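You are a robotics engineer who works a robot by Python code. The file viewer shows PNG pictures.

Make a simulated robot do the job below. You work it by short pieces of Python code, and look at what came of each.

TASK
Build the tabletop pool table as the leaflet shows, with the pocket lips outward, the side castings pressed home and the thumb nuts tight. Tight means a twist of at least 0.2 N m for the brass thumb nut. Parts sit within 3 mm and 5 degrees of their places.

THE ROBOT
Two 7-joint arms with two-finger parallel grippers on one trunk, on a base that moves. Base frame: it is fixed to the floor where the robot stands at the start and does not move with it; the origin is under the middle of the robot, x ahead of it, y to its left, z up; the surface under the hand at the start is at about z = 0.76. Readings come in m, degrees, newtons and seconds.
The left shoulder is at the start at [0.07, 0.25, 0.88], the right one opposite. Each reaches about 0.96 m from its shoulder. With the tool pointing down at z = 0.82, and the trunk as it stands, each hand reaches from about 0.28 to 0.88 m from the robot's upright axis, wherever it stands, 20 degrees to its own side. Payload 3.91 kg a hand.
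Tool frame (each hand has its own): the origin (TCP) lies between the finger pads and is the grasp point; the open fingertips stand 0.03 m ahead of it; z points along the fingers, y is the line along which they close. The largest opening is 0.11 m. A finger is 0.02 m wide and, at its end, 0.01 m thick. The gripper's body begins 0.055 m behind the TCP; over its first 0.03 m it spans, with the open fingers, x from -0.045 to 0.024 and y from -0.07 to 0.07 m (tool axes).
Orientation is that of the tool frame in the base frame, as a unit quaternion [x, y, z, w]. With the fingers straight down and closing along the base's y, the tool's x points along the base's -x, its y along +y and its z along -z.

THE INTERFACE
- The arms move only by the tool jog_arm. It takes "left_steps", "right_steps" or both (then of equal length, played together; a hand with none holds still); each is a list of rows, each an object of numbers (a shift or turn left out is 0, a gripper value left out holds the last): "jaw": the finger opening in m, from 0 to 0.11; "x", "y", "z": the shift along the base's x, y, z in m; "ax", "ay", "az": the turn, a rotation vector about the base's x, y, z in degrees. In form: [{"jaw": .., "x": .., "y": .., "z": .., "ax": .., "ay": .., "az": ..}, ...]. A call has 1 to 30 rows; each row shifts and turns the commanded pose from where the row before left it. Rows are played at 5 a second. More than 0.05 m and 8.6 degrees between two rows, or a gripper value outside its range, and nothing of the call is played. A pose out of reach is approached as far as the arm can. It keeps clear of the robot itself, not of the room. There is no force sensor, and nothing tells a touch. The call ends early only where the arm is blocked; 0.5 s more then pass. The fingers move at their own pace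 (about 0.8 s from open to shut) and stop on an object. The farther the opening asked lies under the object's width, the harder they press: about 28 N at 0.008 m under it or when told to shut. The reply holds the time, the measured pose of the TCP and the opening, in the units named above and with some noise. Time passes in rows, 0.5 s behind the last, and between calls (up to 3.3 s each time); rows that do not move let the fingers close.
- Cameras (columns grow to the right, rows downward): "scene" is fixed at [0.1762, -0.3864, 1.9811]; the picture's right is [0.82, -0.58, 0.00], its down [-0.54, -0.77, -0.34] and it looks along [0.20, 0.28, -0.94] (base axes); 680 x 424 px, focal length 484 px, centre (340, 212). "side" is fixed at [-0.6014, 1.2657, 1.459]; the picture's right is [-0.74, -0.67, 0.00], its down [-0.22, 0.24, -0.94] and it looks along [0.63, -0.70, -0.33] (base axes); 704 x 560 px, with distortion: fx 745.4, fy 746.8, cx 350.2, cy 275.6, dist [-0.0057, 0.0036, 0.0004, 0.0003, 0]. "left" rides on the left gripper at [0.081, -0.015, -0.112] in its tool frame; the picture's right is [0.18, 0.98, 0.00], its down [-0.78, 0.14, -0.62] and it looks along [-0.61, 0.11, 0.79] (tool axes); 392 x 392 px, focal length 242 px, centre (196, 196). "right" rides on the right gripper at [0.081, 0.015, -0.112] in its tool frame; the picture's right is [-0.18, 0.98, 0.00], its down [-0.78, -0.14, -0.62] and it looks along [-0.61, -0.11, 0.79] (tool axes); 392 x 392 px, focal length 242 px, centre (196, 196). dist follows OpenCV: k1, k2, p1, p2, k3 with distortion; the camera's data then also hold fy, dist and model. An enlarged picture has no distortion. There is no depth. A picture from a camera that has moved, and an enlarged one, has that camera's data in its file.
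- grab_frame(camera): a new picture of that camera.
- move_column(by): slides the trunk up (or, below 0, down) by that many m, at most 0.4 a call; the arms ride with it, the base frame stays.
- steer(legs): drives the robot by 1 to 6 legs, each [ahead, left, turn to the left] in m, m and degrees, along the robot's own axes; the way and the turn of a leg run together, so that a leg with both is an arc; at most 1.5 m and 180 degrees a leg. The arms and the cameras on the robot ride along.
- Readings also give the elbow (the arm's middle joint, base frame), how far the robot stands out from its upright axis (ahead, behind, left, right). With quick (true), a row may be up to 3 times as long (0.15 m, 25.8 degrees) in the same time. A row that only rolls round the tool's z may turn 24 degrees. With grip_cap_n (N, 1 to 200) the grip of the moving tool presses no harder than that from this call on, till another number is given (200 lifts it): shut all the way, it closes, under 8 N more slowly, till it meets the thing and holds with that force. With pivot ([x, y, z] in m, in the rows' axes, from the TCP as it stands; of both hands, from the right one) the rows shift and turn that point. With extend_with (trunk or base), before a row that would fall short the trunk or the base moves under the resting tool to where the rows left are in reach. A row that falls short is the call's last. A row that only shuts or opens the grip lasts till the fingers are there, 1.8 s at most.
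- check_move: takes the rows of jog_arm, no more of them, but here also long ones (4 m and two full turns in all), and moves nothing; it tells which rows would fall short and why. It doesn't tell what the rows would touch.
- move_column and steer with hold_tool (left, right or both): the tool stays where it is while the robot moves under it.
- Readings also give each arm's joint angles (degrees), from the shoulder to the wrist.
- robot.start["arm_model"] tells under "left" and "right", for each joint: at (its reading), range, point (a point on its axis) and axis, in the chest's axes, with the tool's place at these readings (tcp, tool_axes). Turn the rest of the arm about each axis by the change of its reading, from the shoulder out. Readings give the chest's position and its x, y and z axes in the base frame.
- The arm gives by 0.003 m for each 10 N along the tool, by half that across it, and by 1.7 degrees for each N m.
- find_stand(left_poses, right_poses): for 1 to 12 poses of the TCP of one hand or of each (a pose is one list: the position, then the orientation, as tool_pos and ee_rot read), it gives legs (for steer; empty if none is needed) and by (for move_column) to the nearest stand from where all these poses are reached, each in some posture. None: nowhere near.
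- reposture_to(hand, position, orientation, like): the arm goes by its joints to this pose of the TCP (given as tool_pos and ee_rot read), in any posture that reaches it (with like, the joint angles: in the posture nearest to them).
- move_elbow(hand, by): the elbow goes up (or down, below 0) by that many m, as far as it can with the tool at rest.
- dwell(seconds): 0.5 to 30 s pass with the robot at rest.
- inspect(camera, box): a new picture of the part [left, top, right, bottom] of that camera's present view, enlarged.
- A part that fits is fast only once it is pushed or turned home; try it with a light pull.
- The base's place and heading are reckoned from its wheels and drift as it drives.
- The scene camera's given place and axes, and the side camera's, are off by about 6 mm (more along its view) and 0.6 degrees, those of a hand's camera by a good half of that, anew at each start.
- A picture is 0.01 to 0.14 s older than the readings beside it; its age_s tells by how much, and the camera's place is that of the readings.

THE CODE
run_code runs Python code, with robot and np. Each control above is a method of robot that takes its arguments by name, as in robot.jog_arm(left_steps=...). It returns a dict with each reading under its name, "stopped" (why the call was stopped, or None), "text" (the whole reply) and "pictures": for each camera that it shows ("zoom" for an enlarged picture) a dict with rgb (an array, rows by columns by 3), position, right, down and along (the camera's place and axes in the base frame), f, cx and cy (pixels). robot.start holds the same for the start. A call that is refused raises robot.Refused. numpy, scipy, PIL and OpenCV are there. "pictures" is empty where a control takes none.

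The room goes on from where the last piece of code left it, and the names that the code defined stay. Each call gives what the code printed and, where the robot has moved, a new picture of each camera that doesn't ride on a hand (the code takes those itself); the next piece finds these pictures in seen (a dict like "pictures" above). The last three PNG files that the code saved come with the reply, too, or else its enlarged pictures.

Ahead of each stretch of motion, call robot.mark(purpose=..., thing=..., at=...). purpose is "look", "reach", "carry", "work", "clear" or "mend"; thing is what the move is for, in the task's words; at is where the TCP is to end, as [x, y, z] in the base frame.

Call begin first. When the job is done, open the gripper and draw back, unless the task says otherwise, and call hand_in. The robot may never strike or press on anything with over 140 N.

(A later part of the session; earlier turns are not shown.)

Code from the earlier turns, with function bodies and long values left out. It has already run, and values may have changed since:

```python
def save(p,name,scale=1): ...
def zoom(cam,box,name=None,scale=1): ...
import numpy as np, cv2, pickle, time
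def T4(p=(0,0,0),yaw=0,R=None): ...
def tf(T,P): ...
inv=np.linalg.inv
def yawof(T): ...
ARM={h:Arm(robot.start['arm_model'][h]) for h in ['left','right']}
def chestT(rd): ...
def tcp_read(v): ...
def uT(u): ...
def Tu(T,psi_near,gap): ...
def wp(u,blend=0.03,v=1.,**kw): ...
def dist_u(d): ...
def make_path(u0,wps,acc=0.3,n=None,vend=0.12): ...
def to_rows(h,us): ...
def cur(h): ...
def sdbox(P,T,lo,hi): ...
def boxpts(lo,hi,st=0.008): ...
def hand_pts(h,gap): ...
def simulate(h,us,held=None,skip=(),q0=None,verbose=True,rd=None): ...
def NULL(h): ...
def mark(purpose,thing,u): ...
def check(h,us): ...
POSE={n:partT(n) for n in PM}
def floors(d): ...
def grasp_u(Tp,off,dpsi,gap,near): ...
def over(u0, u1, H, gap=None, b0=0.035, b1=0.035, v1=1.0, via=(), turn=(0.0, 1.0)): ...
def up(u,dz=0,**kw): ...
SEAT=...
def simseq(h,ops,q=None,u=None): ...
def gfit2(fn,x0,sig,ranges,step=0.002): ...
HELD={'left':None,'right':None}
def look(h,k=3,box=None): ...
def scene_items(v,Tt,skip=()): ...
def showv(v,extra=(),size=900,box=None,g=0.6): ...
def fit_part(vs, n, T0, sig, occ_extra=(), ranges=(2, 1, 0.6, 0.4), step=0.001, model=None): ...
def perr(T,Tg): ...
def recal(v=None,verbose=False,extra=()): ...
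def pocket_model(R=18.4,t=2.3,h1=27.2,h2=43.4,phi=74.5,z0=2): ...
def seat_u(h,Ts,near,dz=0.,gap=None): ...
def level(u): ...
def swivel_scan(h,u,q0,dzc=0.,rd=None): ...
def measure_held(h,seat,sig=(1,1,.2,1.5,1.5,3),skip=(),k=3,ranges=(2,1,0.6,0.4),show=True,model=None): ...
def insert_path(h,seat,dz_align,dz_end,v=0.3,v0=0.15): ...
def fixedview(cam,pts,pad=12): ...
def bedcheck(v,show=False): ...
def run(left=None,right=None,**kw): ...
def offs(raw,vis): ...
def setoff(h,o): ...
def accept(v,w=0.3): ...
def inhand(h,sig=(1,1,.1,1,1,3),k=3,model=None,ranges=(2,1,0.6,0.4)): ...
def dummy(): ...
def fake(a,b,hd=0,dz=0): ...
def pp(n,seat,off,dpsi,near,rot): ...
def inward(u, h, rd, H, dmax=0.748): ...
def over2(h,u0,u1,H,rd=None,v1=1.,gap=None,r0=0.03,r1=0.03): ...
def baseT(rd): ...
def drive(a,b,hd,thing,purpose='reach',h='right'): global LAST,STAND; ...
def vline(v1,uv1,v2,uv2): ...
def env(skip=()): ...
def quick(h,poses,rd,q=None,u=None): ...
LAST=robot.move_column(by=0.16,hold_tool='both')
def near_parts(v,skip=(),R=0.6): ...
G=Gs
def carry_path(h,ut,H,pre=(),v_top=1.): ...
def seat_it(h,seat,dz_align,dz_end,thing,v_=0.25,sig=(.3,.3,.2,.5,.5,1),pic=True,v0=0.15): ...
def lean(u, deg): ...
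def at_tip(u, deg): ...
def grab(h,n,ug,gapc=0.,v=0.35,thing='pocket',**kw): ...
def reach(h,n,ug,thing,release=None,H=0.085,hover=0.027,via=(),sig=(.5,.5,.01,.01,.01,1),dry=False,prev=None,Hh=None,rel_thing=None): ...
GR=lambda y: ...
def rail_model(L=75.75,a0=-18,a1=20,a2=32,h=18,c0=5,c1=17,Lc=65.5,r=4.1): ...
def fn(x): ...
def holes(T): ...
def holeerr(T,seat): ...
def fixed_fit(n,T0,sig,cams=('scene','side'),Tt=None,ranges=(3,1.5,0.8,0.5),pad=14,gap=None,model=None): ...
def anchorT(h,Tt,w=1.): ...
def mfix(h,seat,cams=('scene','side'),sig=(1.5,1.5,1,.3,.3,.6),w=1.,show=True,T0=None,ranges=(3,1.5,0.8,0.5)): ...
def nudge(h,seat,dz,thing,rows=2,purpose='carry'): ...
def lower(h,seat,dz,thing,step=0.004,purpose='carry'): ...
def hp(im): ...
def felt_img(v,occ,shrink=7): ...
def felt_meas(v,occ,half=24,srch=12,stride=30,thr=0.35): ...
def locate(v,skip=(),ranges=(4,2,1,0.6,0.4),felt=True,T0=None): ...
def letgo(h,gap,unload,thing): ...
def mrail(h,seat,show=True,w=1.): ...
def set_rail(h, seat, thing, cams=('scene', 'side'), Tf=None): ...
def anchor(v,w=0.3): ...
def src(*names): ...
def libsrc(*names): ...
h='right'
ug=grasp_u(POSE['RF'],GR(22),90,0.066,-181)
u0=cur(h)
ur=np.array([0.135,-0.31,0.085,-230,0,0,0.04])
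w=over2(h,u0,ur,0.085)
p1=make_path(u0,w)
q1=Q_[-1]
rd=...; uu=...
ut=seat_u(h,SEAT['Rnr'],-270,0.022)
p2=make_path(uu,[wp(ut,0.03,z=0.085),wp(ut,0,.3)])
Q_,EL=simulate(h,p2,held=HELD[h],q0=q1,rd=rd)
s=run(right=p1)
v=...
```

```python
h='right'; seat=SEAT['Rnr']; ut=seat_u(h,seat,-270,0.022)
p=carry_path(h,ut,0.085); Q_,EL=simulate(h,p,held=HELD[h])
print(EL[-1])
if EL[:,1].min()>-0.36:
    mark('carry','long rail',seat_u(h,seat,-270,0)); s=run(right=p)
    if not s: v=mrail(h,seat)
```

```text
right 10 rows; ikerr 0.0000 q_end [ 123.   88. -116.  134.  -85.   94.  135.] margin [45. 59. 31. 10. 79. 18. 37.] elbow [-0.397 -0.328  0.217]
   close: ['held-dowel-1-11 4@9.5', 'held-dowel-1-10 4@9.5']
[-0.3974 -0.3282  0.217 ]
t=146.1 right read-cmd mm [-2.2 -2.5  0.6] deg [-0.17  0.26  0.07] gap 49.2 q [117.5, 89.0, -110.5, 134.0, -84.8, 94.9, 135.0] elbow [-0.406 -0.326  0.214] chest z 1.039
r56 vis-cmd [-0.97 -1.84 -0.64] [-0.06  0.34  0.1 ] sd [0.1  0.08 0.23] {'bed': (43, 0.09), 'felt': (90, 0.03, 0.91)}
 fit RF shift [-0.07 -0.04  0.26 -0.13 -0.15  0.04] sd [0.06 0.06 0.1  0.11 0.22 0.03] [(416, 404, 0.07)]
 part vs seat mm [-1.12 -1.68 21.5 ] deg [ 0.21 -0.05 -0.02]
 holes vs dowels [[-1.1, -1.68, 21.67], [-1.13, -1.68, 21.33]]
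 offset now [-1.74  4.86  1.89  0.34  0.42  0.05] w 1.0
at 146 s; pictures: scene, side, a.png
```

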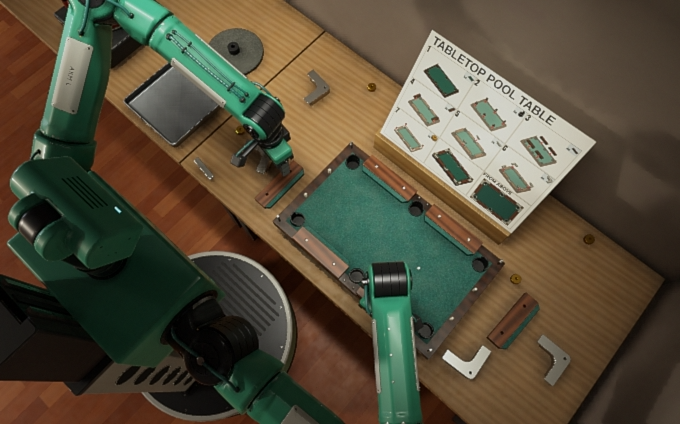

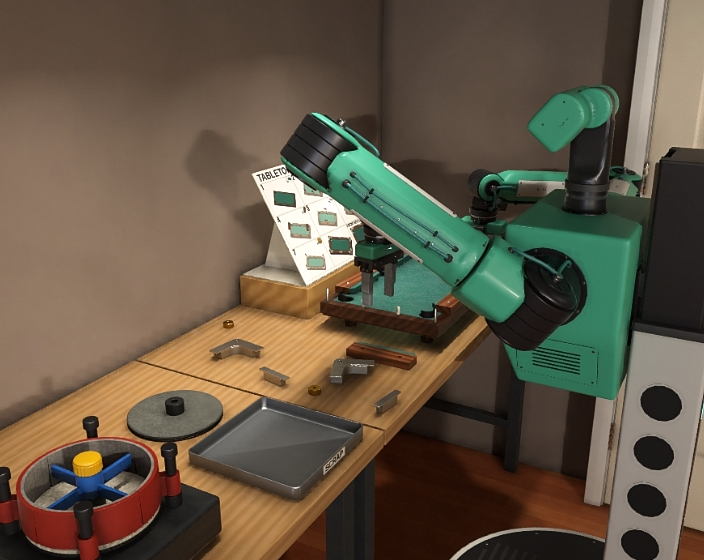

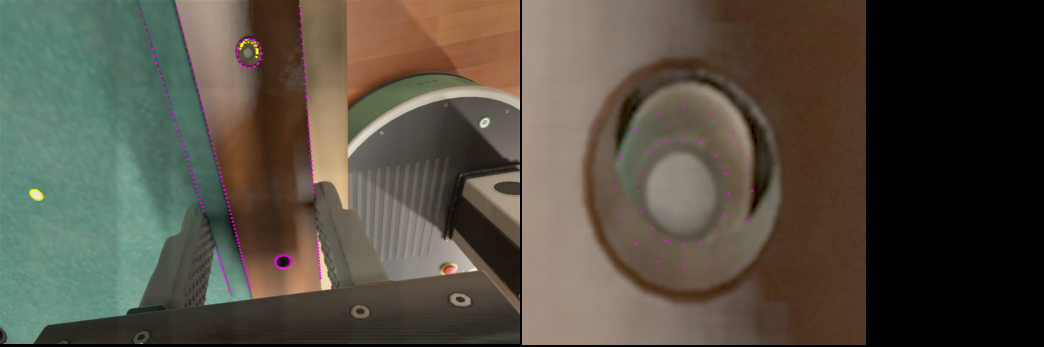

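```python
s=set_rail(h,seat,'long rail',cams=None); print('stop',s)
v=mrail(h,seat,w=0)
```

```text
t=146.9 right read-cmd mm [1.3 0.6 0.3] deg [-0.29 -0.05 -0.21] gap 49.2 q [117.1, 88.4, -110.6, 134.1, -85.3, 94.4, 135.7] elbow [-0.399 -0.328  0.216] chest z 1.039
r57 vis-cmd [0.73 0.86 0.46] [-0.02 -0.05 -0.23] sd [0.1  0.09 0.27] {'bed': (26, 0.1), 'felt': (92, 0.03, 0.91)}
 fit RF shift [ 0.01 -0.1   0.12  0.03 -0.05 -0.  ] sd [0.06 0.06 0.1  0.11 0.22 0.03] [(415, 403, 0.07)]
 part vs seat mm [ 0.86  0.74 19.58] deg [-0.02 -0.28 -0.02]
 holes vs dowels [[0.88, 0.74, 19.56], [0.84, 0.74, 19.59]]
 offset now [-1.02  5.72  2.35  0.29  0.18  0.03] w 0.7
t=147.7 right read-cmd mm [0.1 0.9 0.6] deg [-0.3  -0.03 -0.42] gap 49.2 q [117.0, 88.6, -110.6, 134.2, -85.5, 94.3, 135.7] elbow [-0.404 -0.326  0.215] chest z 1.039
r58 vis-cmd [-0.24  0.76 -0.09] [-0.02 -0.03 -0.32] sd [0.1  0.09 0.26] {'bed': (29, 0.09), 'felt': (90, 0.03, 0.92)}
 fit RF shift [-0.01 -0.26  0.13  0.31 -0.02  0.01] sd [0.06 0.05 0.09 0.11 0.22 0.03] [(415, 404, 0.06)]
 part vs seat mm [-0.07  0.49 19.02] deg [ 0.28 -0.35 -0.01]
 holes vs dowels [[-0.07, 0.49, 19.24], [-0.08, 0.49, 18.8]]
 offset now [-1.48  6.22  2.13  0.27 -0.07  0.02] w 1
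t=149.3 right read-cmd mm [-0.6 -0.1  1.9] deg [-0.12  0.07 -0.17] gap 49.2 q [114.4, 88.6, -111.8, 134.3, -88.2, 91.9, 135.5] elbow [-0.4   -0.326  0.216] chest z 1.038
stop None
r59 vis-cmd [-0.11 -0.16  2.68] [-0.02  0.04 -0.16] sd [0.09 0.08 0.23] {'bed': (56, 0.12), 'felt': (65, 0.05, 0.9)}
 fit RF shift [ 0.01  0.08 -0.14  0.2   0.    0.02] sd [0.06 0.06 0.1  0.11 0.22 0.03] [(415, 399, 0.06)]
 part vs seat mm [-0.01 -0.05 -1.  ] deg [ 0.24 -0.16  0.  ]
 holes vs dowels [[-0.01, -0.05, -0.81], [-0.01, -0.05, -1.19]]
 offset now [-1.58  6.06  4.81  0.32 -0.23 -0.  ] w 0
at 149 s; pictures: scene, side, a.png
```

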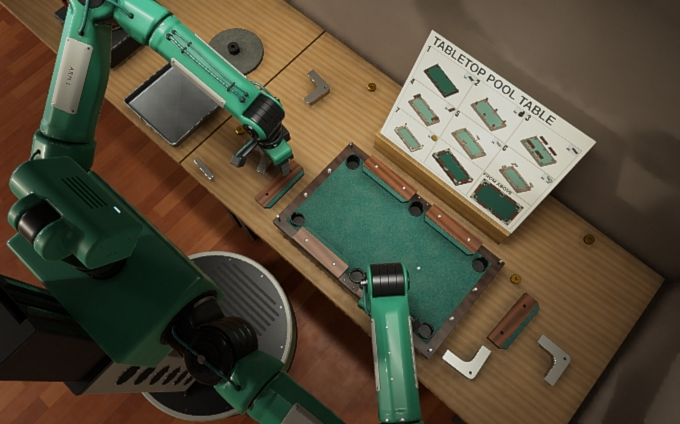

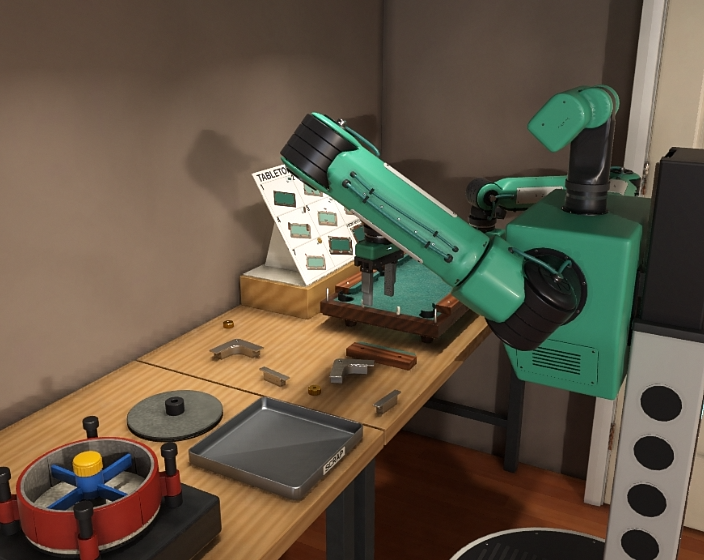

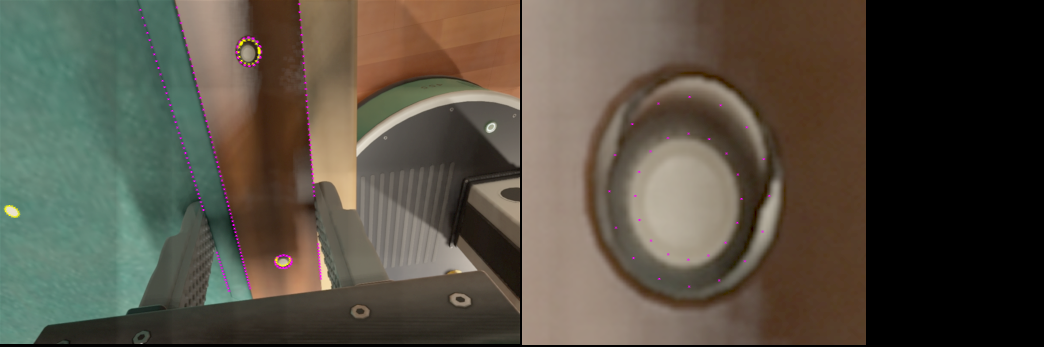

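```python
POSE['RF']=T4([-.132,-.10225,-.0002],0); HELD[h]=None
ug=grasp_u(POSE['RD'],GR(-12),-90,0.066,-182); print(ug)
u0=cur(h); uo=up(u0,0.003,gap=0.062); uh=up(ug,0.027)
def reach_path(h,uo,ug,hover=0.027,H=0.085,via=()):
    uh=up(ug,hover); w=over2(h,uo,uh,H,gap=ug[6]); w=w[:-1]+[wp(uh,0.005,0.45,dz=0.012),wp(uh,0,0.3)]
    if via: w=w[:1]+list(via)+w[1:]
    return make_path(uo,w,vend=0.08)
p=reach_path(h,uo,ug); Q_,EL=simulate(h,np.r_[[uo],p,[ug]],skip=['RF','RD'])
HELDt=('RD',inv(uT(ug))@POSE['RD']); ut=Tu(T4([0,0,.022])@SEAT['Rr']@inv(HELDt[1]),0,.04); print(ut)
p2=make_path(ug,over2(h,ug,ut,0.085)); simulate(h,p2,held=HELDt,q0=Q_[-1]); dummy()
```

```text
[   0.056    -0.3567   -0.0372 -182.5853    0.        0.        0.066 ]
right 21 rows; ikerr 0.0000 q_end [ 102.   74. -115.   71.  -83.   78.   -2.] margin [51. 59. 32. 10. 76. 16. 36.] elbow [-0.304 -0.31   0.225]
   close: ['finger-bed 0@0.0', 'finger-table 3@20.5']
[ 0.012 -0.225  0.055  0.     0.    -0.     0.04 ]
right 28 rows; ikerr 0.0000 q_end [ 112.   80. -109.   99.  -86.   92. -162.] margin [56. 67. 33. 45. 78. 20. 10.] elbow [-0.346 -0.321  0.234]
   close: ['held-dowel1-12 4@27.5', 'held-dowel-1-12 4@27.5']
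at 149 s; pictures: z.png
```

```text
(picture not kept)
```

```python
letgo(h,0.062,0.003,'long rail')
def approach(h,n,ug,thing,hover=0.027,H=0.085,via=(),sig=(.5,.5,.01,.01,.01,1),dry=False,skip=(),w=0.7):
    p=reach_path(h,cur(h),ug,hover,H,via)
    if dry: return simulate(h,np.r_[p,[ug]],skip=[n,*skip])
    mark('reach',thing,ug); s=run(**{h:p})
    if s: return None
    v=look(h); locate(v); anchor(v,w); POSE[n],it=fit_part([v],n,POSE[n],sig); save(showv(v,it,size=560),'a.png'); return v
v=approach(h,'RD',ug,'end rail')
```

```text
t=150.1 right read-cmd mm [-0.1 -0.1 -1.5] deg [-0.12 -0.03  0.33] gap 62.2 q [114.3, 88.3, -111.8, 134.2, -88.1, 92.3, 135.7] elbow [-0.399 -0.327  0.212] chest z 1.038
t=154.5 right read-cmd mm [-0.2 -0.1  0.5] deg [ 0.05 -0.34  0.04] gap 65.6 q [107.5, 75.0, -117.6, 72.9, -83.0, 81.0, -1.2] elbow [-0.31  -0.308  0.237] chest z 1.039
r60 vis-cmd [0.94 1.25 0.63] [ 0.17 -0.4  -0.24] sd [0.07 0.05 0.05] {'bed': (18, 0.04), 'RD': (283, 0.13), 'KD': (153, 0.11), 'NC': (25, 0.12)}
 offset now [-0.54  7.48  2.76 -0.32  0.02  0.18] w 0.7
 fit RD shift [-0.01 -0.2  -0.    0.   -0.   -0.12] sd [0.02 0.04 0.01 0.01 0.01 0.02] [(544, 527, 0.09)]
at 154 s; pictures: scene, side, a.png
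```

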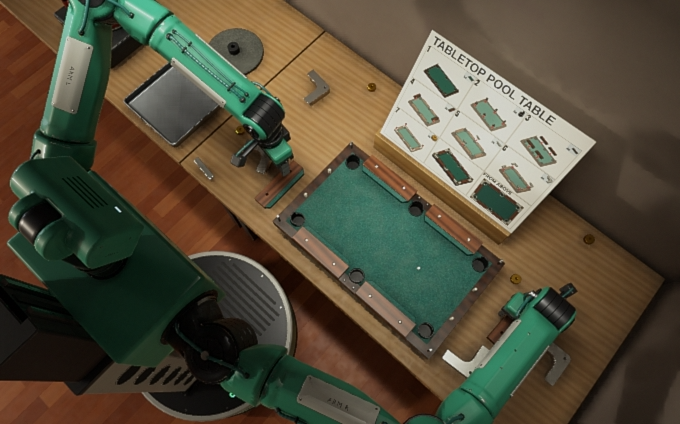

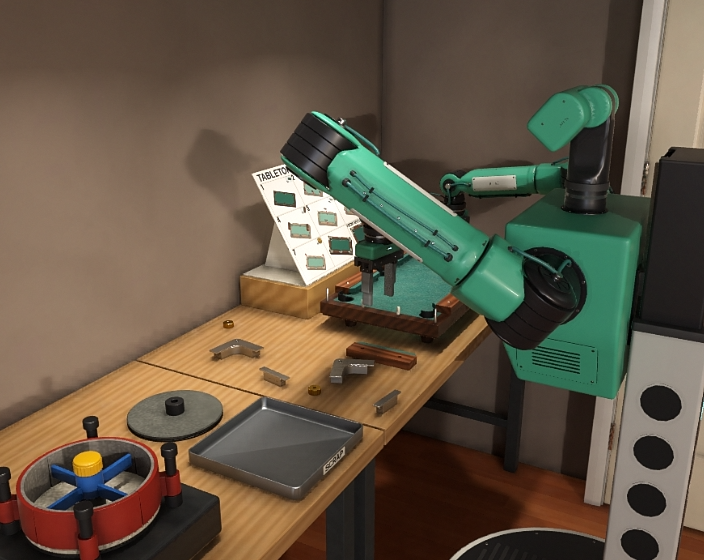

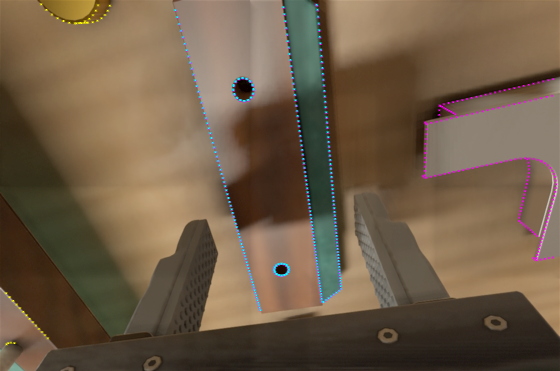

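```python
ug=grasp_u(POSE['RD'],GR(-12),-90,0.066,-182)
s=grab(h,'RD',ug,gapc=0.040,thing='end rail')
v=inhand(h,sig=(1,1,.1,.2,.2,1))
seat=SEAT['Rr']; ut=seat_u(h,seat,0,0.022); print(ut)
p=carry_path(h,ut,0.085); Q_,EL=simulate(h,p,held=HELD[h])
ok=abs(LAST['right_finger_gap']-0.0495)<0.002 and abs(Q_[:,6]).max()<167
if ok:
    mark('carry','end rail',seat_u(h,seat,0,0)); s=run(right=p)
    if not s: v=mrail(h,seat)
```

```text
t=156.0 right read-cmd mm [ 0.3 -1.3 -0.3] deg [-0.17  0.03  0.22] gap 49.3 q [104.1, 74.4, -117.8, 71.7, -81.8, 78.0, -1.7] elbow [-0.309 -0.308  0.233] chest z 1.039
r61 vis-cmd [ 0.13 -0.68 -0.59] [-0.15  0.14  0.25] sd [0.09 0.11 0.21] {'KD': (88, 0.08), 'NC': (19, 0.08)}
 fit RD shift [ 0.6   0.02 -0.04  0.16 -0.06 -0.02] sd [0.06 0.06 0.07 0.08 0.18 0.03] [(412, 401, 0.08)]
 offset now [-0.69  6.42  1.98  0.    0.24 -0.02] w 0.6
 in hand mm [11.98 -7.03 32.41] tilt [-0.42 -0.19]
[ 0.0118 -0.2249  0.0545 -0.1371 -0.1878 -0.4158  0.04  ]
right 29 rows; ikerr 0.0000 q_end [ 114.   80. -112.   99.  -86.   91. -162.] margin [53. 67. 29. 45. 78. 20. 10.] elbow [-0.347 -0.321  0.236]
   close: ['held-table 3@0.0', 'held-dowel1-12 4@28.5', 'held-dowel-1-12 4@28.5', 'finger-table 6@0.0']
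t=162.2 right read-cmd mm [ 0.7 -1.   0.6] deg [ 0.15  0.36 -0.08] gap 49.3 q [115.6, 80.8, -113.1, 99.5, -85.9, 90.8, -162.0] elbow [-0.351 -0.318  0.235] chest z 1.037
r62 vis-cmd [-0.13 -0.78 -0.81] [0.14 0.29 0.02] sd [0.1  0.1  0.05] {'bed': (20, 0.07), 'KC': (96, 0.11), 'KD': (98, 0.16), 'felt': (45, 0.02, 0.99)}
 fit RD shift [ 0.05  0.1   0.07 -0.18  0.04  0.19] sd [0.07 0.07 0.11 0.1  0.23 0.03] [(413, 408, 0.07)]
 part vs seat mm [-0.22 -0.59 21.22] deg [ 0.24 -0.16  0.33]
 holes vs dowels [[-0.22, -0.85, 21.1], [-0.22, -0.33, 21.35]]
 offset now [-0.87  5.92  1.4   0.35 -0.12  0.18] w 1.0
at 162 s; pictures: scene, side, a.png
```

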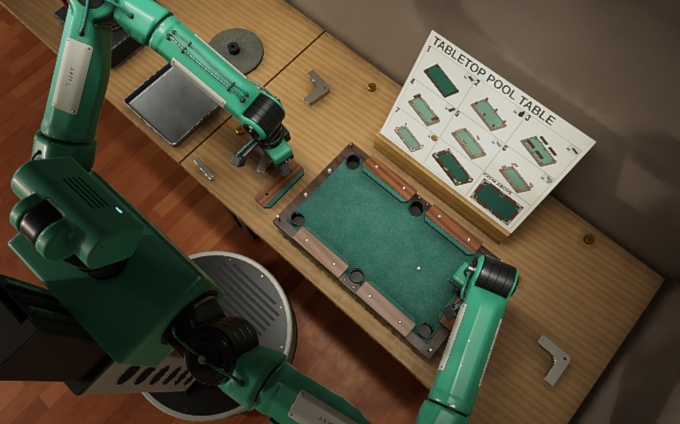

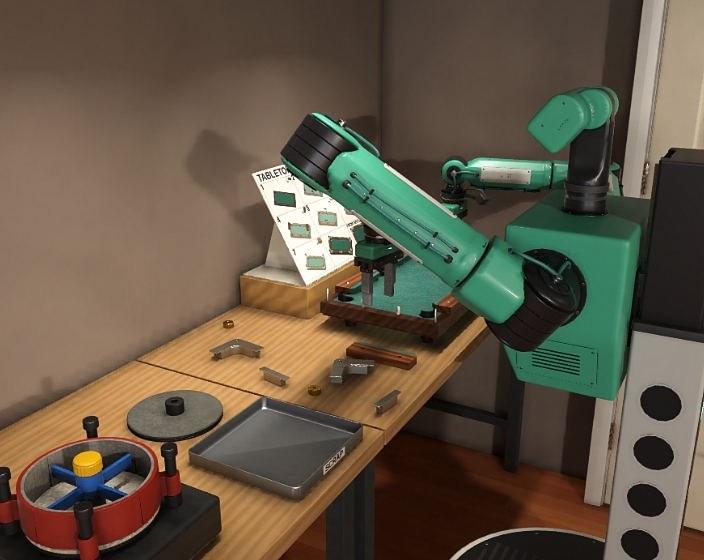

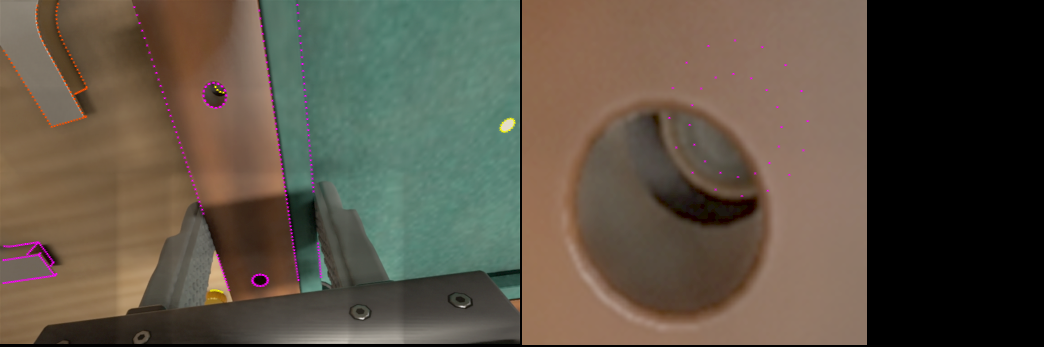

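```python
s=set_rail(h,seat,'end rail',cams=None); print('stop',s)
v=mrail(h,seat,w=0)
```

```text
t=163.0 right read-cmd mm [0.4 0.  2.2] deg [-0.35  0.03  0.24] gap 49.3 q [115.4, 80.5, -113.2, 99.4, -85.9, 91.0, -161.3] elbow [-0.351 -0.317  0.237] chest z 1.037
r63 vis-cmd [0.28 0.33 0.67] [-0.19 -0.05  0.27] sd [0.1  0.1  0.05] {'bed': (22, 0.1), 'KC': (96, 0.12), 'KD': (97, 0.15), 'felt': (44, 0.02, 0.98)}
 fit RD shift [-0.01 -0.01 -0.01 -0.02  0.06  0.01] sd [0.07 0.07 0.12 0.11 0.23 0.03] [(413, 409, 0.08)]
 part vs seat mm [ 0.11  0.32 19.72] deg [-0.11  0.25 -0.18]
 holes vs dowels [[0.11, 0.47, 19.92], [0.11, 0.18, 19.52]]
 offset now [-0.6   6.24  2.07  0.3   0.15 -0.02] w 0.7
t=164.5 right read-cmd mm [ 1.1 -0.4  3.2] deg [-0.12  0.04 -0.24] gap 49.3 q [114.3, 80.7, -115.4, 99.8, -86.9, 87.4, -161.5] elbow [-0.349 -0.317  0.235] chest z 1.040
stop None
r64 vis-cmd [0.02 0.4  3.  ] [ 0.07 -0.17 -0.18] sd [0.1  0.11 0.06] {'bed': (21, 0.18), 'KC': (85, 0.1), 'KD': (78, 0.2), 'felt': (24, 0.02, 0.98)}
 fit RD shift [-0.05  0.11  0.01  0.1   0.1   0.04] sd [0.07 0.07 0.11 0.11 0.22 0.03] [(414, 410, 0.08)]
 part vs seat mm [ 0.02  0.23 -0.51] deg [-0.27 -0.08  0.1 ]
 holes vs dowels [[0.02, 0.15, -0.57], [0.02, 0.31, -0.44]]
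 offset now [-0.66  6.54  4.87  0.14 -0.11  0.11] w 0
at 165 s; pictures: scene, side, a.png
```

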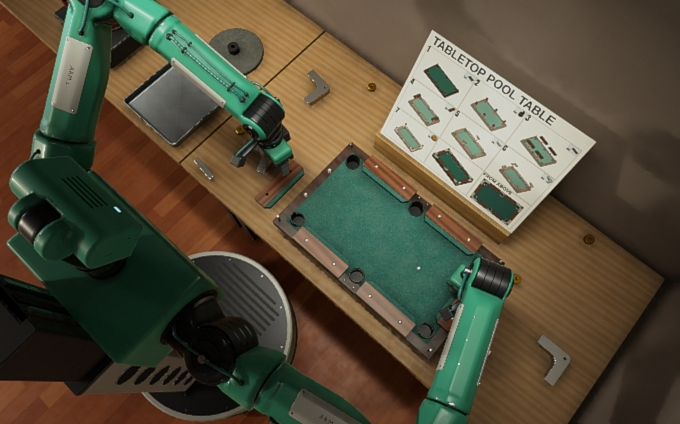

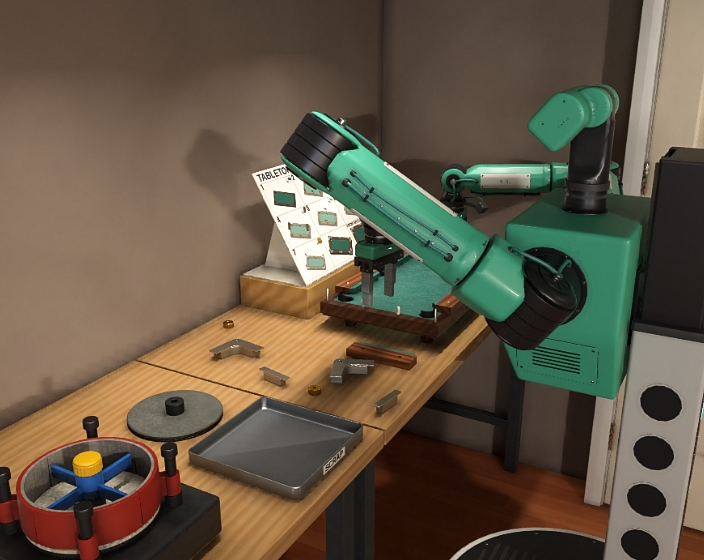

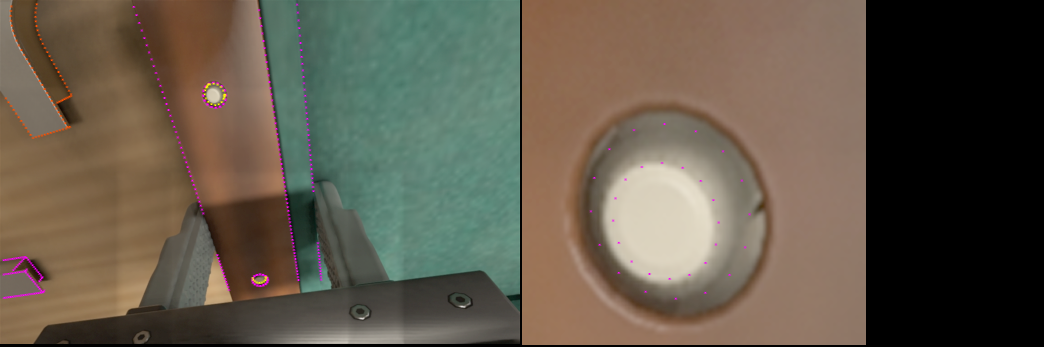

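```python
GS=(0,0,46.5)
print(ARM['right'].rg.T, ARM['left'].rg.T)
print('right at L2')
for n_,d,nr,rot,st in (('SA',-90,-12,-78,'Sf'),('SA',90,-192,102,'Sf'),('SA',90,-192,-78,'Sf'),('SB',-90,-97,7,'Sn'),('SB',90,-277,7,'Sn')):
    P=pp(n_,st,GS,d,nr,rot); print(n_,P[0][1][3].round(),P[1][1][3].round()); quick('right',P,LAST)
for a,b,hd in ((-0.50,0.32,-16),(-0.52,0.16,0),(-0.49,0.20,0)):
    print('left at',a,b,hd); rd=fake(a,b,hd)
    quick('left',pp('SA','Sf',GS,-90,-12,-78)+pp('SB','Sn',GS,-90,-97,7),rd)
dummy()
```

```text
[[ -66.  -23. -147.    2. -164. -115. -172.]
 [ 170.  147.  147.  144.  164.  115.  172.]] [[ -66.  -23. -147.    2. -164. -115. -172.]
 [ 170.  147.  147.  144.  164.  115.  172.]]
right at L2
SA -12.0 -90.0
SA   [96, -16, -109, 58, -73, 76, -98]{2: 7} room 62 z24 ch29
Sf   [113, 46, -121, 89, -74, 77, -53]{2: 7} room 253 z25 ch34
SA -192.0 -270.0
SA   [103, -18, -119, 58, -61, 70, 79]{2: 4} room 62 z24 ch32
Sf   [125, 38, -141, 89, -61, 66, 122]{2: 4, 3: 6} room 282 z29 ch51
SA -192.0 -270.0
SA   [103, -18, -119, 58, -61, 70, 79]{2: 4} room 62 z24 ch32
Sf   [125, 38, -141, 89, -61, 66, 122]{2: 4, 3: 6} room 282 z29 ch51
SB -98.0 -90.0
SB   [112, -16, -111, 101, -72, 60, 26]{2: 6} room 62 z24 ch19
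Sn   [126, 77, -123, 141, -84, 85, -28]{2: 7, 4: 2} room 71 z26 ch19
SB -278.0 -270.0
SB   ERR0.045 [135, -23, -128, 102, -30, 37, 172]{2: 0, 7: 0} room 62 z24 ch17
Sn   ERR0.041 [147, 71, -147, 141, -81, 77, 150]{2: 0, 3: 0, 4: 2, 7: 0} room 82 z32 ch17
left at -0.5 0.32 -16
SA   [124, 60, -140, 113, 98, -65, 49]{3: 6} room 983 z32 ch20
Sf   [100, -14, -112, 38, 116, -83, -25]{2: 8, 3: 6} room 776 z27 ch31
SB   ERR0.058 [129, 64, -147, 144, 89, -66, -11]{2: 8, 3: 0, 4: 0} room 776 z28 ch20
Sn   ERR0.058 [120, -15, -114, 87, 125, -63, 14]{2: 7, 3: 0, 4: 0} room 763 z32 ch15
left at -0.52 0.16 0
SA   [114, 50, -133, 94, 105, -66, 23]{} room 916 z31 ch20
Sf   [102, -13, -110, 48, 114, -81, -33]{2: 9} room 736 z28 ch40
SB   [120, 81, -131, 138, 84, -79, -42]{2: 9, 4: 5} room 737 z24 ch31
Sn   [116, -7, -107, 103, 113, -66, 11]{4: 4} room 766 z24 ch22
left at -0.49 0.2 0
SA   [116, 50, -133, 102, 103, -65, 31]{} room 963 z32 ch20
Sf   [102, -17, -109, 48, 114, -81, -29]{2: 5} room 758 z28 ch36
SB   ERR0.006 [122, 76, -135, 144, 83, -76, -32]{2: 5, 4: 0} room 758 z26 ch27
Sn   ERR0.006 [121, -15, -108, 99, 119, -62, 12]{2: 8, 4: 0} room 757 z26 ch19
at 165 s; pictures: z.png
```

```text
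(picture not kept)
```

```python
POSE['RD']=T4([0,-.232,-.0002],90); HELD[h]=None
u0=cur(h); uo=up(u0,0.003,gap=0.062); uw=np.array([0.03,-0.15,0.095,-8,0,0,0.04])
pr=make_path(uo,[wp(uo,0.03,z=0.09),wp(uw)]); simulate(h,np.r_[[uo],pr],skip=['RD'])
ugl=grasp_u(POSE['RA'],GR(22),90,0.066,0); print(ugl)
approach('left','RA',ugl,'end rail',dry=True)
mark('clear','end rail',uw); s=run(right=np.r_[[uo],pr])
h='left'; v=approach(h,'RA',ugl,'end rail')
```

```text
right 7 rows; ikerr 0.0000 q_end [ 118.   73. -112.  102.  -81.   93. -144.] margin [52. 67. 31. 42. 77. 21. 10.] elbow [-0.305 -0.306  0.266]
   close: ['finger-bed 0@0.0']
[-0.0303  0.3245 -0.0372  0.0962  0.      0.      0.066 ]
left 9 rows; ikerr 0.0000 q_end [ 116.    9. -128.  111.  107.  -52.   87.] margin [44. 32. 19. 31. 45. 50. 85.] elbow [-0.066  0.619  0.375]
   close: ['finger-table 3@8.5', 'body-bed 24@8.5']
t=166.6 right read-cmd mm [ 1.5  0.8 -1.7] deg [-0.16 -0.18 -0.33] gap 40.6 q [119.2, 73.0, -113.5, 102.9, -81.4, 92.4, -143.6] elbow [-0.309 -0.305  0.266] chest z 1.037
t=169.3 left read-cmd mm [0.6 0.2 1.3] deg [-0.08  0.1  -0.14] gap 65.1 q [118.7, 10.7, -125.0, 111.7, 109.5, -54.9, 86.0] elbow [-0.074  0.632  0.391] chest z 1.039
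l65 vis-cmd [-0.08  0.96  0.47] [-0.07 -0.   -0.1 ] sd [0.06 0.04 0.05] {'bed': (74, 0.01), 'RA': (295, 0.11), 'KA': (207, 0.12)}
 offset now [-2.33  5.33  1.39  0.19  0.03  0.58] w 0.7
 fit RA shift [-0.01 -0.04 -0.    0.   -0.    0.01] sd [0.02 0.05 0.01 0.01 0.01 0.03] [(573, 564, 0.11)]
at 169 s; pictures: scene, side, a.png
```

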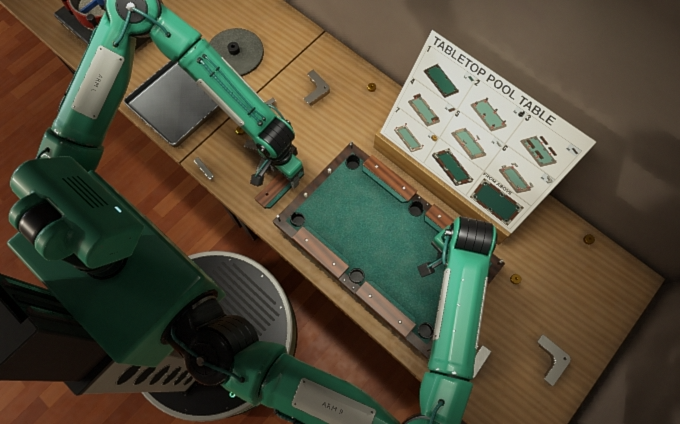

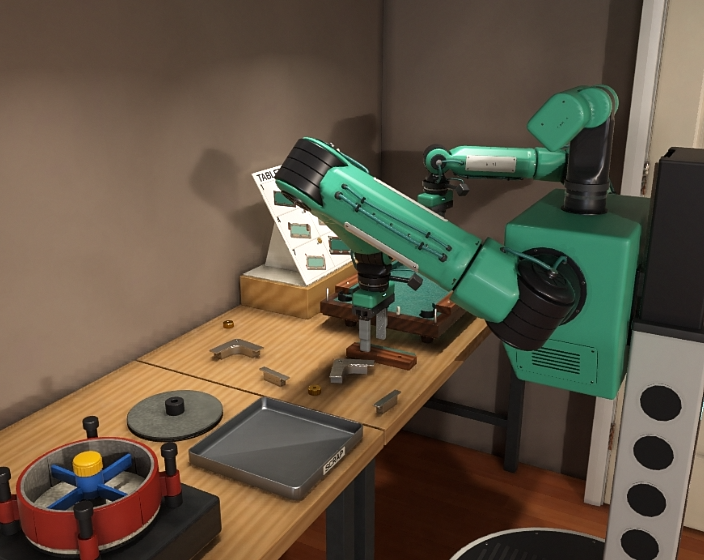

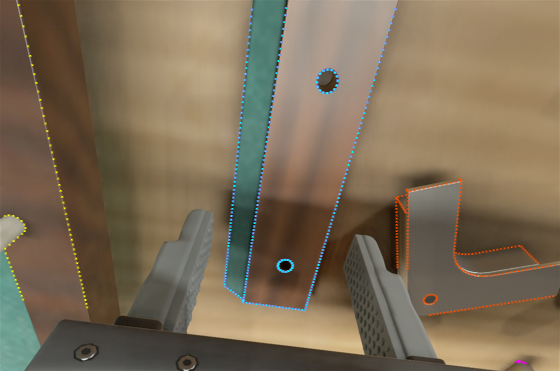

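```python
ug=grasp_u(POSE['RA'],GR(22),90,0.066,0)
s=grab(h,'RA',ug,gapc=0.040,thing='end rail')
v=inhand(h,sig=(1,1,.1,.2,.2,1))
seat=SEAT['Rl']; ut=seat_u(h,seat,0,0.022); print(ut)
p=carry_path(h,ut,0.075); Q_,EL=simulate(h,p,held=HELD[h])
ok=abs(LAST['left_finger_gap']-0.0495)<0.002
if ok:
    mark('carry','end rail',seat_u(h,seat,0,0)); s=run(left=p)
    if not s: v=mrail(h,seat)
```

```text
t=170.9 left read-cmd mm [ 0.9 -0.7 -0.1] deg [-0.09  0.11 -0.02] gap 49.5 q [116.0, 9.4, -126.7, 111.0, 106.6, -53.0, 87.6] elbow [-0.065  0.62   0.372] chest z 1.039
l66 vis-cmd [-0.19 -0.42 -0.51] [ 0.01  0.19 -0.3 ] sd [0.14 0.08 0.1 ] {'bed': (13, 0.01), 'KA': (211, 0.08)}
 fit RA shift [ 0.49 -0.49  0.04  0.56 -0.08  0.05] sd [0.06 0.06 0.07 0.09 0.18 0.03] [(465, 451, 0.08)]
 offset now [-2.5   4.62  0.74  0.39 -0.25  0.6 ] w 0.6
 in hand mm [22.46  6.83 32.36] tilt [0.27 0.27]
[ 0.0226  0.225   0.0542 -0.0432  0.2684  0.2664  0.04  ]
left 10 rows; ikerr 0.0000 q_end [ 117.    0. -117.   91.  120.  -66.   77.] margin [47. 23. 20. 32. 43. 47. 85.] elbow [-0.069  0.554  0.386]
   close: ['held-table 3@0.0', 'held-dowel-112 4@9.5', 'held-dowel112 4@9.5', 'finger-table 6@0.0']
t=173.3 left read-cmd mm [ 1.8 -2.1  0.8] deg [-0.06 -0.1   0.17] gap 49.4 q [118.0, 0.2, -116.9, 90.9, 120.6, -66.0, 77.3] elbow [-0.07   0.556  0.39 ] chest z 1.037
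l67 vis-cmd [ 0.64 -0.1  -0.01] [ 0.19 -0.14  0.15] sd [0.07 0.06 0.07] {'KA': (59, 0.29), 'felt': (119, 0.03, 0.98)}
 fit RA shift [ 0.    0.04  0.15  0.09  0.01 -0.27] sd [0.07 0.06 0.1  0.1  0.21 0.03] [(462, 453, 0.06)]
 part vs seat mm [ 0.57 -0.26 22.18] deg [-0.13  0.06 -0.08]
 holes vs dowels [[0.57, -0.32, 22.14], [0.57, -0.2, 22.23]]
 offset now [-1.78  4.69  0.93  0.17  0.02  0.79] w 1.0
at 173 s; pictures: scene, side, a.png
```

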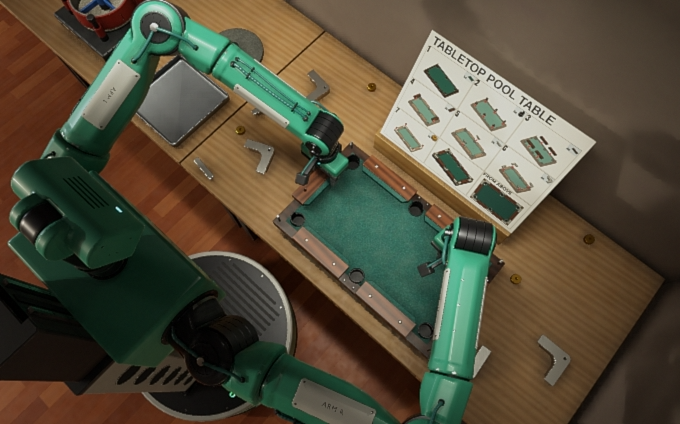

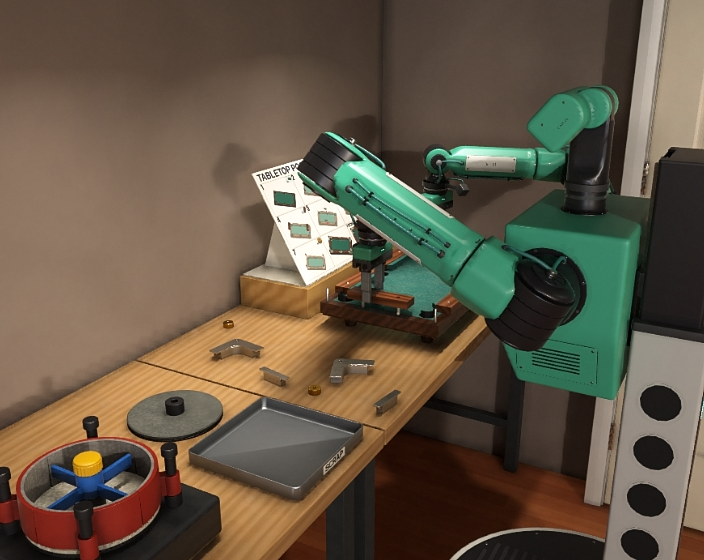

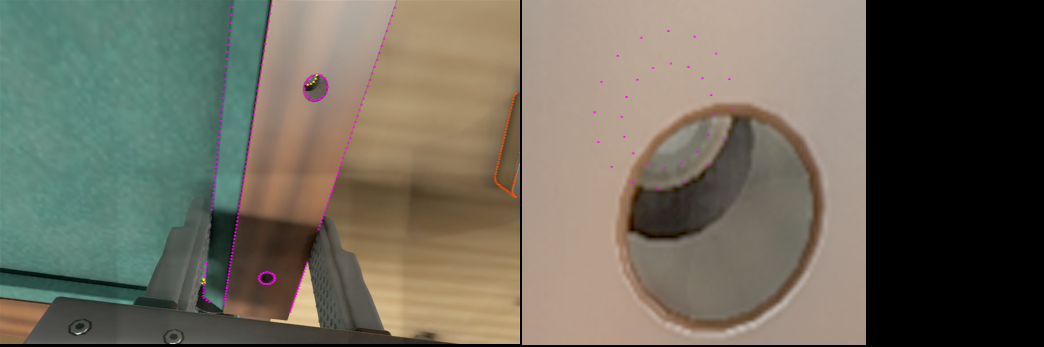

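```python
s=set_rail(h,seat,'end rail',cams=None); print('stop',s)
v=mrail(h,seat,w=0)
```

```text
t=173.9 left read-cmd mm [ 1.  -0.2  1.1] deg [-0.1  -0.19  0.2 ] gap 49.4 q [117.8, 0.3, -117.1, 91.2, 120.4, -65.8, 77.5] elbow [-0.068  0.558  0.383] chest z 1.037
l68 vis-cmd [-0.12  0.72  0.24] [-0.07 -0.13  0.08] sd [0.06 0.06 0.08] {'KA': (56, 0.24), 'felt': (122, 0.03, 0.97)}
 fit RA shift [ 0.01  0.    0.02 -0.01 -0.04 -0.01] sd [0.07 0.06 0.09 0.1  0.21 0.03] [(462, 451, 0.06)]
 part vs seat mm [-0.15  0.66 19.28] deg [-0.17  0.1  -0.07]
 holes vs dowels [[-0.15, 0.61, 19.21], [-0.15, 0.72, 19.36]]
 offset now [-1.89  5.42  1.17  0.04  0.11  0.72] w 0.7
t=175.7 left read-cmd mm [ 0.4 -1.4  4.2] deg [-0.1  -0.27 -0.13] gap 49.4 q [116.2, -0.3, -118.1, 91.2, 118.6, -64.3, 78.4] elbow [-0.066  0.552  0.373] chest z 1.038
stop None
l69 vis-cmd [-0.29 -0.25  3.8 ] [-0.05 -0.12 -0.15] sd [0.06 0.06 0.19] {'bed': (33, 0.19), 'felt': (89, 0.03, 0.97)}
 fit RA shift [-0.08 -0.09 -0.24 -0.05  0.1   0.08] sd [0.07 0.06 0.09 0.1  0.21 0.03] [(464, 464, 0.05)]
 part vs seat mm [-0.28 -0.22 -0.01] deg [-0.02 -0.11  0.03]
 holes vs dowels [[-0.28, -0.2, 0.07], [-0.28, -0.25, -0.1]]
 offset now [-2.15  4.95  4.9  -0.05 -0.07  0.69] w 0
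at 176 s; pictures: scene, side, a.png
```

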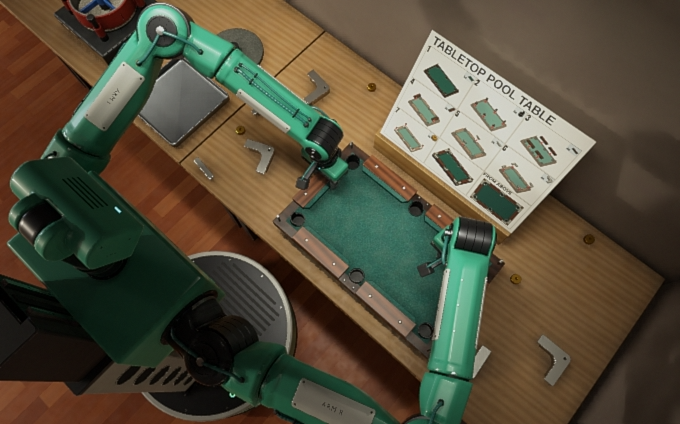

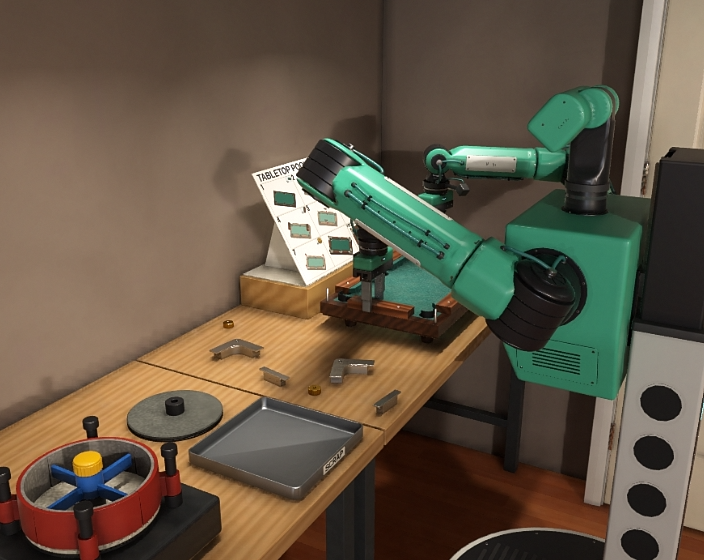

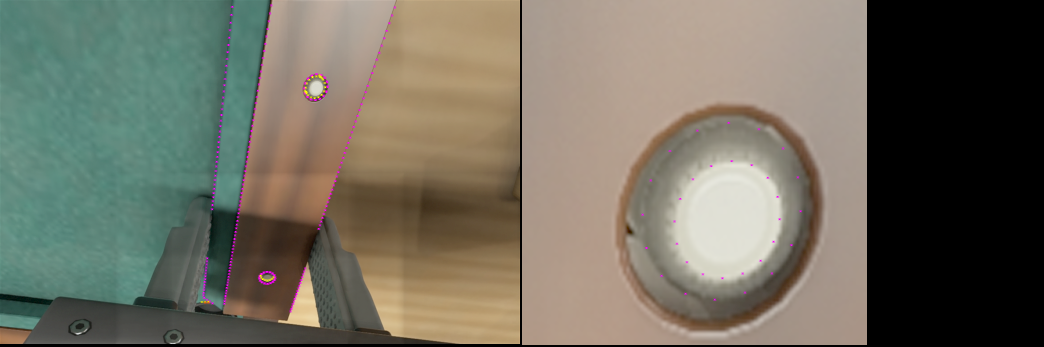

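```python
a=zoom('scene',[385,30,600,235]); save(a,'a.png',1)
b=zoom('side',[250,355,300,395]); c=zoom('side',[365,380,415,420]); d=zoom('scene',[188,150,228,190])
print(a['rgb'].shape)
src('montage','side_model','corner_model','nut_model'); libsrc('side_model','corner_model','nut_model')
import PIL.Image as I_
ims=[I_.fromarray(x['rgb']).resize((500,int(500*x['rgb'].shape[0]/x['rgb'].shape[1]))) for x in (b,c,d)]
W_=I_.new('RGB',(1500,500)); [W_.paste(im,(500*i,0)) for i,im in enumerate(ims)]; W_.save('b.png')
```

```text
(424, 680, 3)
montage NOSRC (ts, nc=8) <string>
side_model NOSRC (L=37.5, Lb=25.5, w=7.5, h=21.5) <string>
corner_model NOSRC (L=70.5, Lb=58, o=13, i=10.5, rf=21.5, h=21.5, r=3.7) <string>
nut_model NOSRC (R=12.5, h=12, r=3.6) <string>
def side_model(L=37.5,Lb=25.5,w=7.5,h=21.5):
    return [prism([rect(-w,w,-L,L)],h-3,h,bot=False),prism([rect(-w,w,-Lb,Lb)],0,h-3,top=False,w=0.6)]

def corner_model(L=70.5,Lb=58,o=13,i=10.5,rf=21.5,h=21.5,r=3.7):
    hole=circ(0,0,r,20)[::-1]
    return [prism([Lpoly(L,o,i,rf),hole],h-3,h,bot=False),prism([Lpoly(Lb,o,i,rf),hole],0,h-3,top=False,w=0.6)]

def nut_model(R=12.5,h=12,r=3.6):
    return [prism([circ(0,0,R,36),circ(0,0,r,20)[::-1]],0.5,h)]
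at 176 s; pictures: a.png, b.png
```

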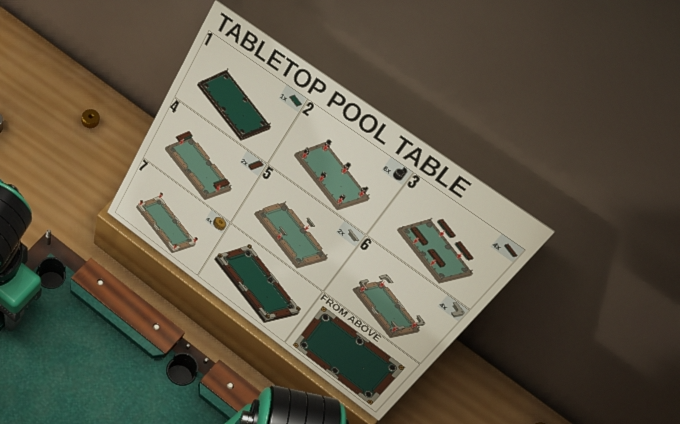

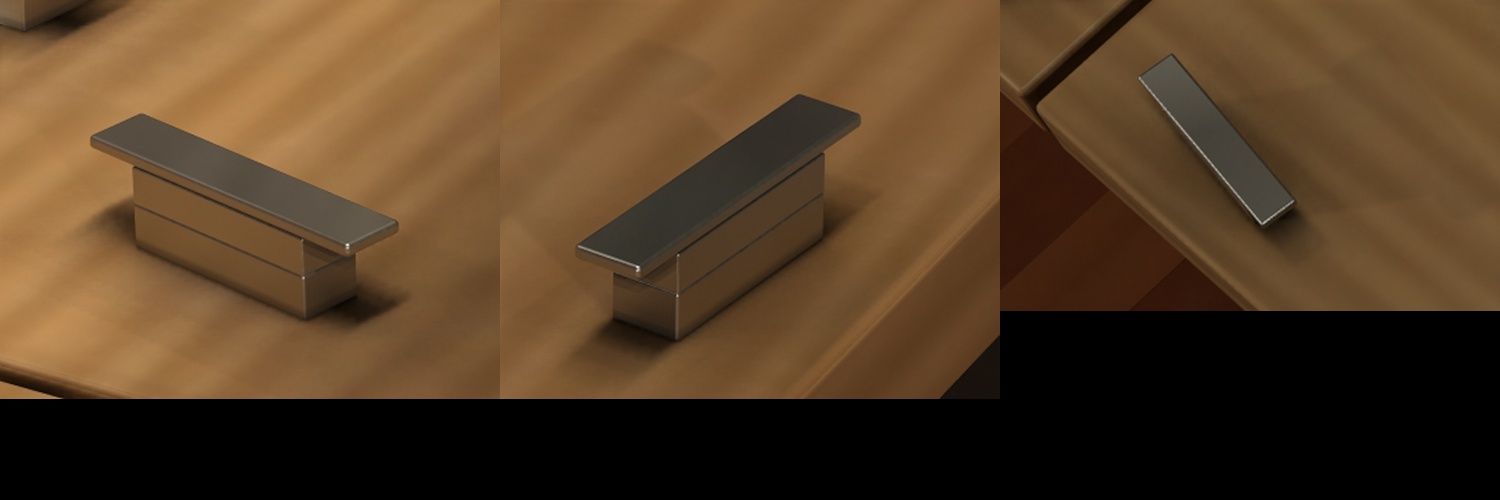

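```python
POSE['RA']=T4([0,.232,-.0002],-90); HELD['left']=None
def armsph(h,q,gap=0.05,rd=None):
    A=ARM[h]; C=G@chestT(rd or LAST); T,ps,_=A.fk(q); T=C@T; ps=tf(C,ps); F,Bd,Sp,Sr=hand_pts(h,gap); t=np.linspace(0,1,12)[:,None]
    gs=[(tf(T,F),0),(tf(T,Bd),0),(tf(T,Sp),Sr),(ps[5:6],.056),(ps[3]+t*(ps[5]-ps[3]),.052),(ps[3:4],.088),(ps[1]+t*(ps[3]-ps[1]),.065)]
    return np.concatenate([p for p,_ in gs]),np.concatenate([np.broadcast_to(r,len(p)) for p,r in gs])
def armgap(ql,qr):
    a,ra=armsph('left',ql); b,rb=armsph('right',qr); return (np.linalg.norm(a[:,None]-b[None],axis=2)-ra[:,None]-rb[None]).min()
u0=cur('left'); uo=up(u0,0.003,gap=0.062); ulw=np.array([-0.03,0.80,0.12,15,0,0,0.05])
pl=make_path(uo,[wp(uo,0.04,z=0.10),wp(ulw)]); QL,ELL=simulate('left',np.r_[[uo],pl],skip=['RA'])
ugA=grasp_u(POSE['SA'],GS,-90,0.036,-12); print(ugA)
pr=reach_path('right',cur('right'),ugA,hover=0.02); QR,ELR=simulate('right',np.r_[pr,[ugA]],skip=['SA'])
print(len(pl),len(pr),[round(armgap(QL[min(i,len(QL)-1)],QR[i])*1000) for i in range(0,len(QR),4)])
uS=grasp_u(SEAT['Sf'],GS,-90,0.0,-90); p2=make_path(ugA,over2('right',ugA,uS,0.085)); Q2,_=simulate('right',p2,q0=QR[-1],skip=['SA'])
ugB=grasp_u(POSE['SB'],GS,-90,0.036,-97); p3=make_path(uS,over2('right',uS,ugB,0.085)); Q3,_=simulate('right',p3,q0=Q2[-1],skip=['SA','SB'])
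uN=grasp_u(SEAT['Sn'],GS,-90,0.0,-90); p4=make_path(ugB,over2('right',ugB,uN,0.085)); Q4,_=simulate('right',p4,q0=Q3[-1],skip=['SA','SB'])
print([round(min(armgap(QL[-1],q) for q in Q[::3])*1000) for Q in (Q2,Q3,Q4)])
dummy()
```

```text
left 20 rows; ikerr 0.0000 q_end [ 146.   78. -138.  111.  102.  -94.   44.] margin [24. 23.  9. 25. 42. 21. 94.] elbow [-0.364  0.959  0.281]
   close: ['finger-bed -0@0.0']
[  0.0896   0.5299  -0.0237 -12.0188   0.       0.       0.036 ]
right 25 rows; ikerr 0.0000 q_end [  97.  -16. -109.   58.  -73.   76.  -98.] margin [51.  7. 33. 35. 83. 23. 29.] elbow [-0.051  0.197  0.248]
   close: []
19 24 [252, 213, 170, 169, 166, 163, 161, 160, 160, 149, 146, 150, 157]
right 20 rows; ikerr 0.0000 q_end [ 114.   45. -122.   89.  -73.   77.  -53.] margin [54.  7. 25. 52. 91. 32. 74.] elbow [-0.157 -0.203  0.317]
   close: ['finger-PE_1 1@19.5']
right 21 rows; ikerr 0.0000 q_end [ 115.  -18. -114.  101.  -68.   57.   24.] margin [ 48.   5.  25.  32.  92.  36. 119.] elbow [-0.086  0.208  0.362]
   close: []
right 19 rows; ikerr 0.0000 q_end [ 132.   76. -129.  141.  -83.   84.  -29.] margin [ 35.   6.  18.   2.  81.  29. 143.] elbow [-0.336 -0.314  0.274]
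   close: ['finger-PA_1 1@18.5']
[149, 108, 111]
at 176 s; pictures: z.png
```

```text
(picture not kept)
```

```python
ulw=np.array([-0.02,0.78,0.11,15,0,0,0.05])
pl=make_path(uo,[wp(uo,0.04,z=0.10),wp(ulw)])
L_=np.r_[[uo],pl]; R_=np.r_[[cur('right')],pr]; N=max(len(L_),len(R_)); L_=np.r_[L_,np.repeat(L_[-1:],N-len(L_),0)]
r=robot.check_move(left_steps=to_rows('left',L_)[0],right_steps=to_rows('right',R_)[0]); print(r['text'][:700])
```

```text
every row is in reach
at 176 s; pictures: scene, side
```

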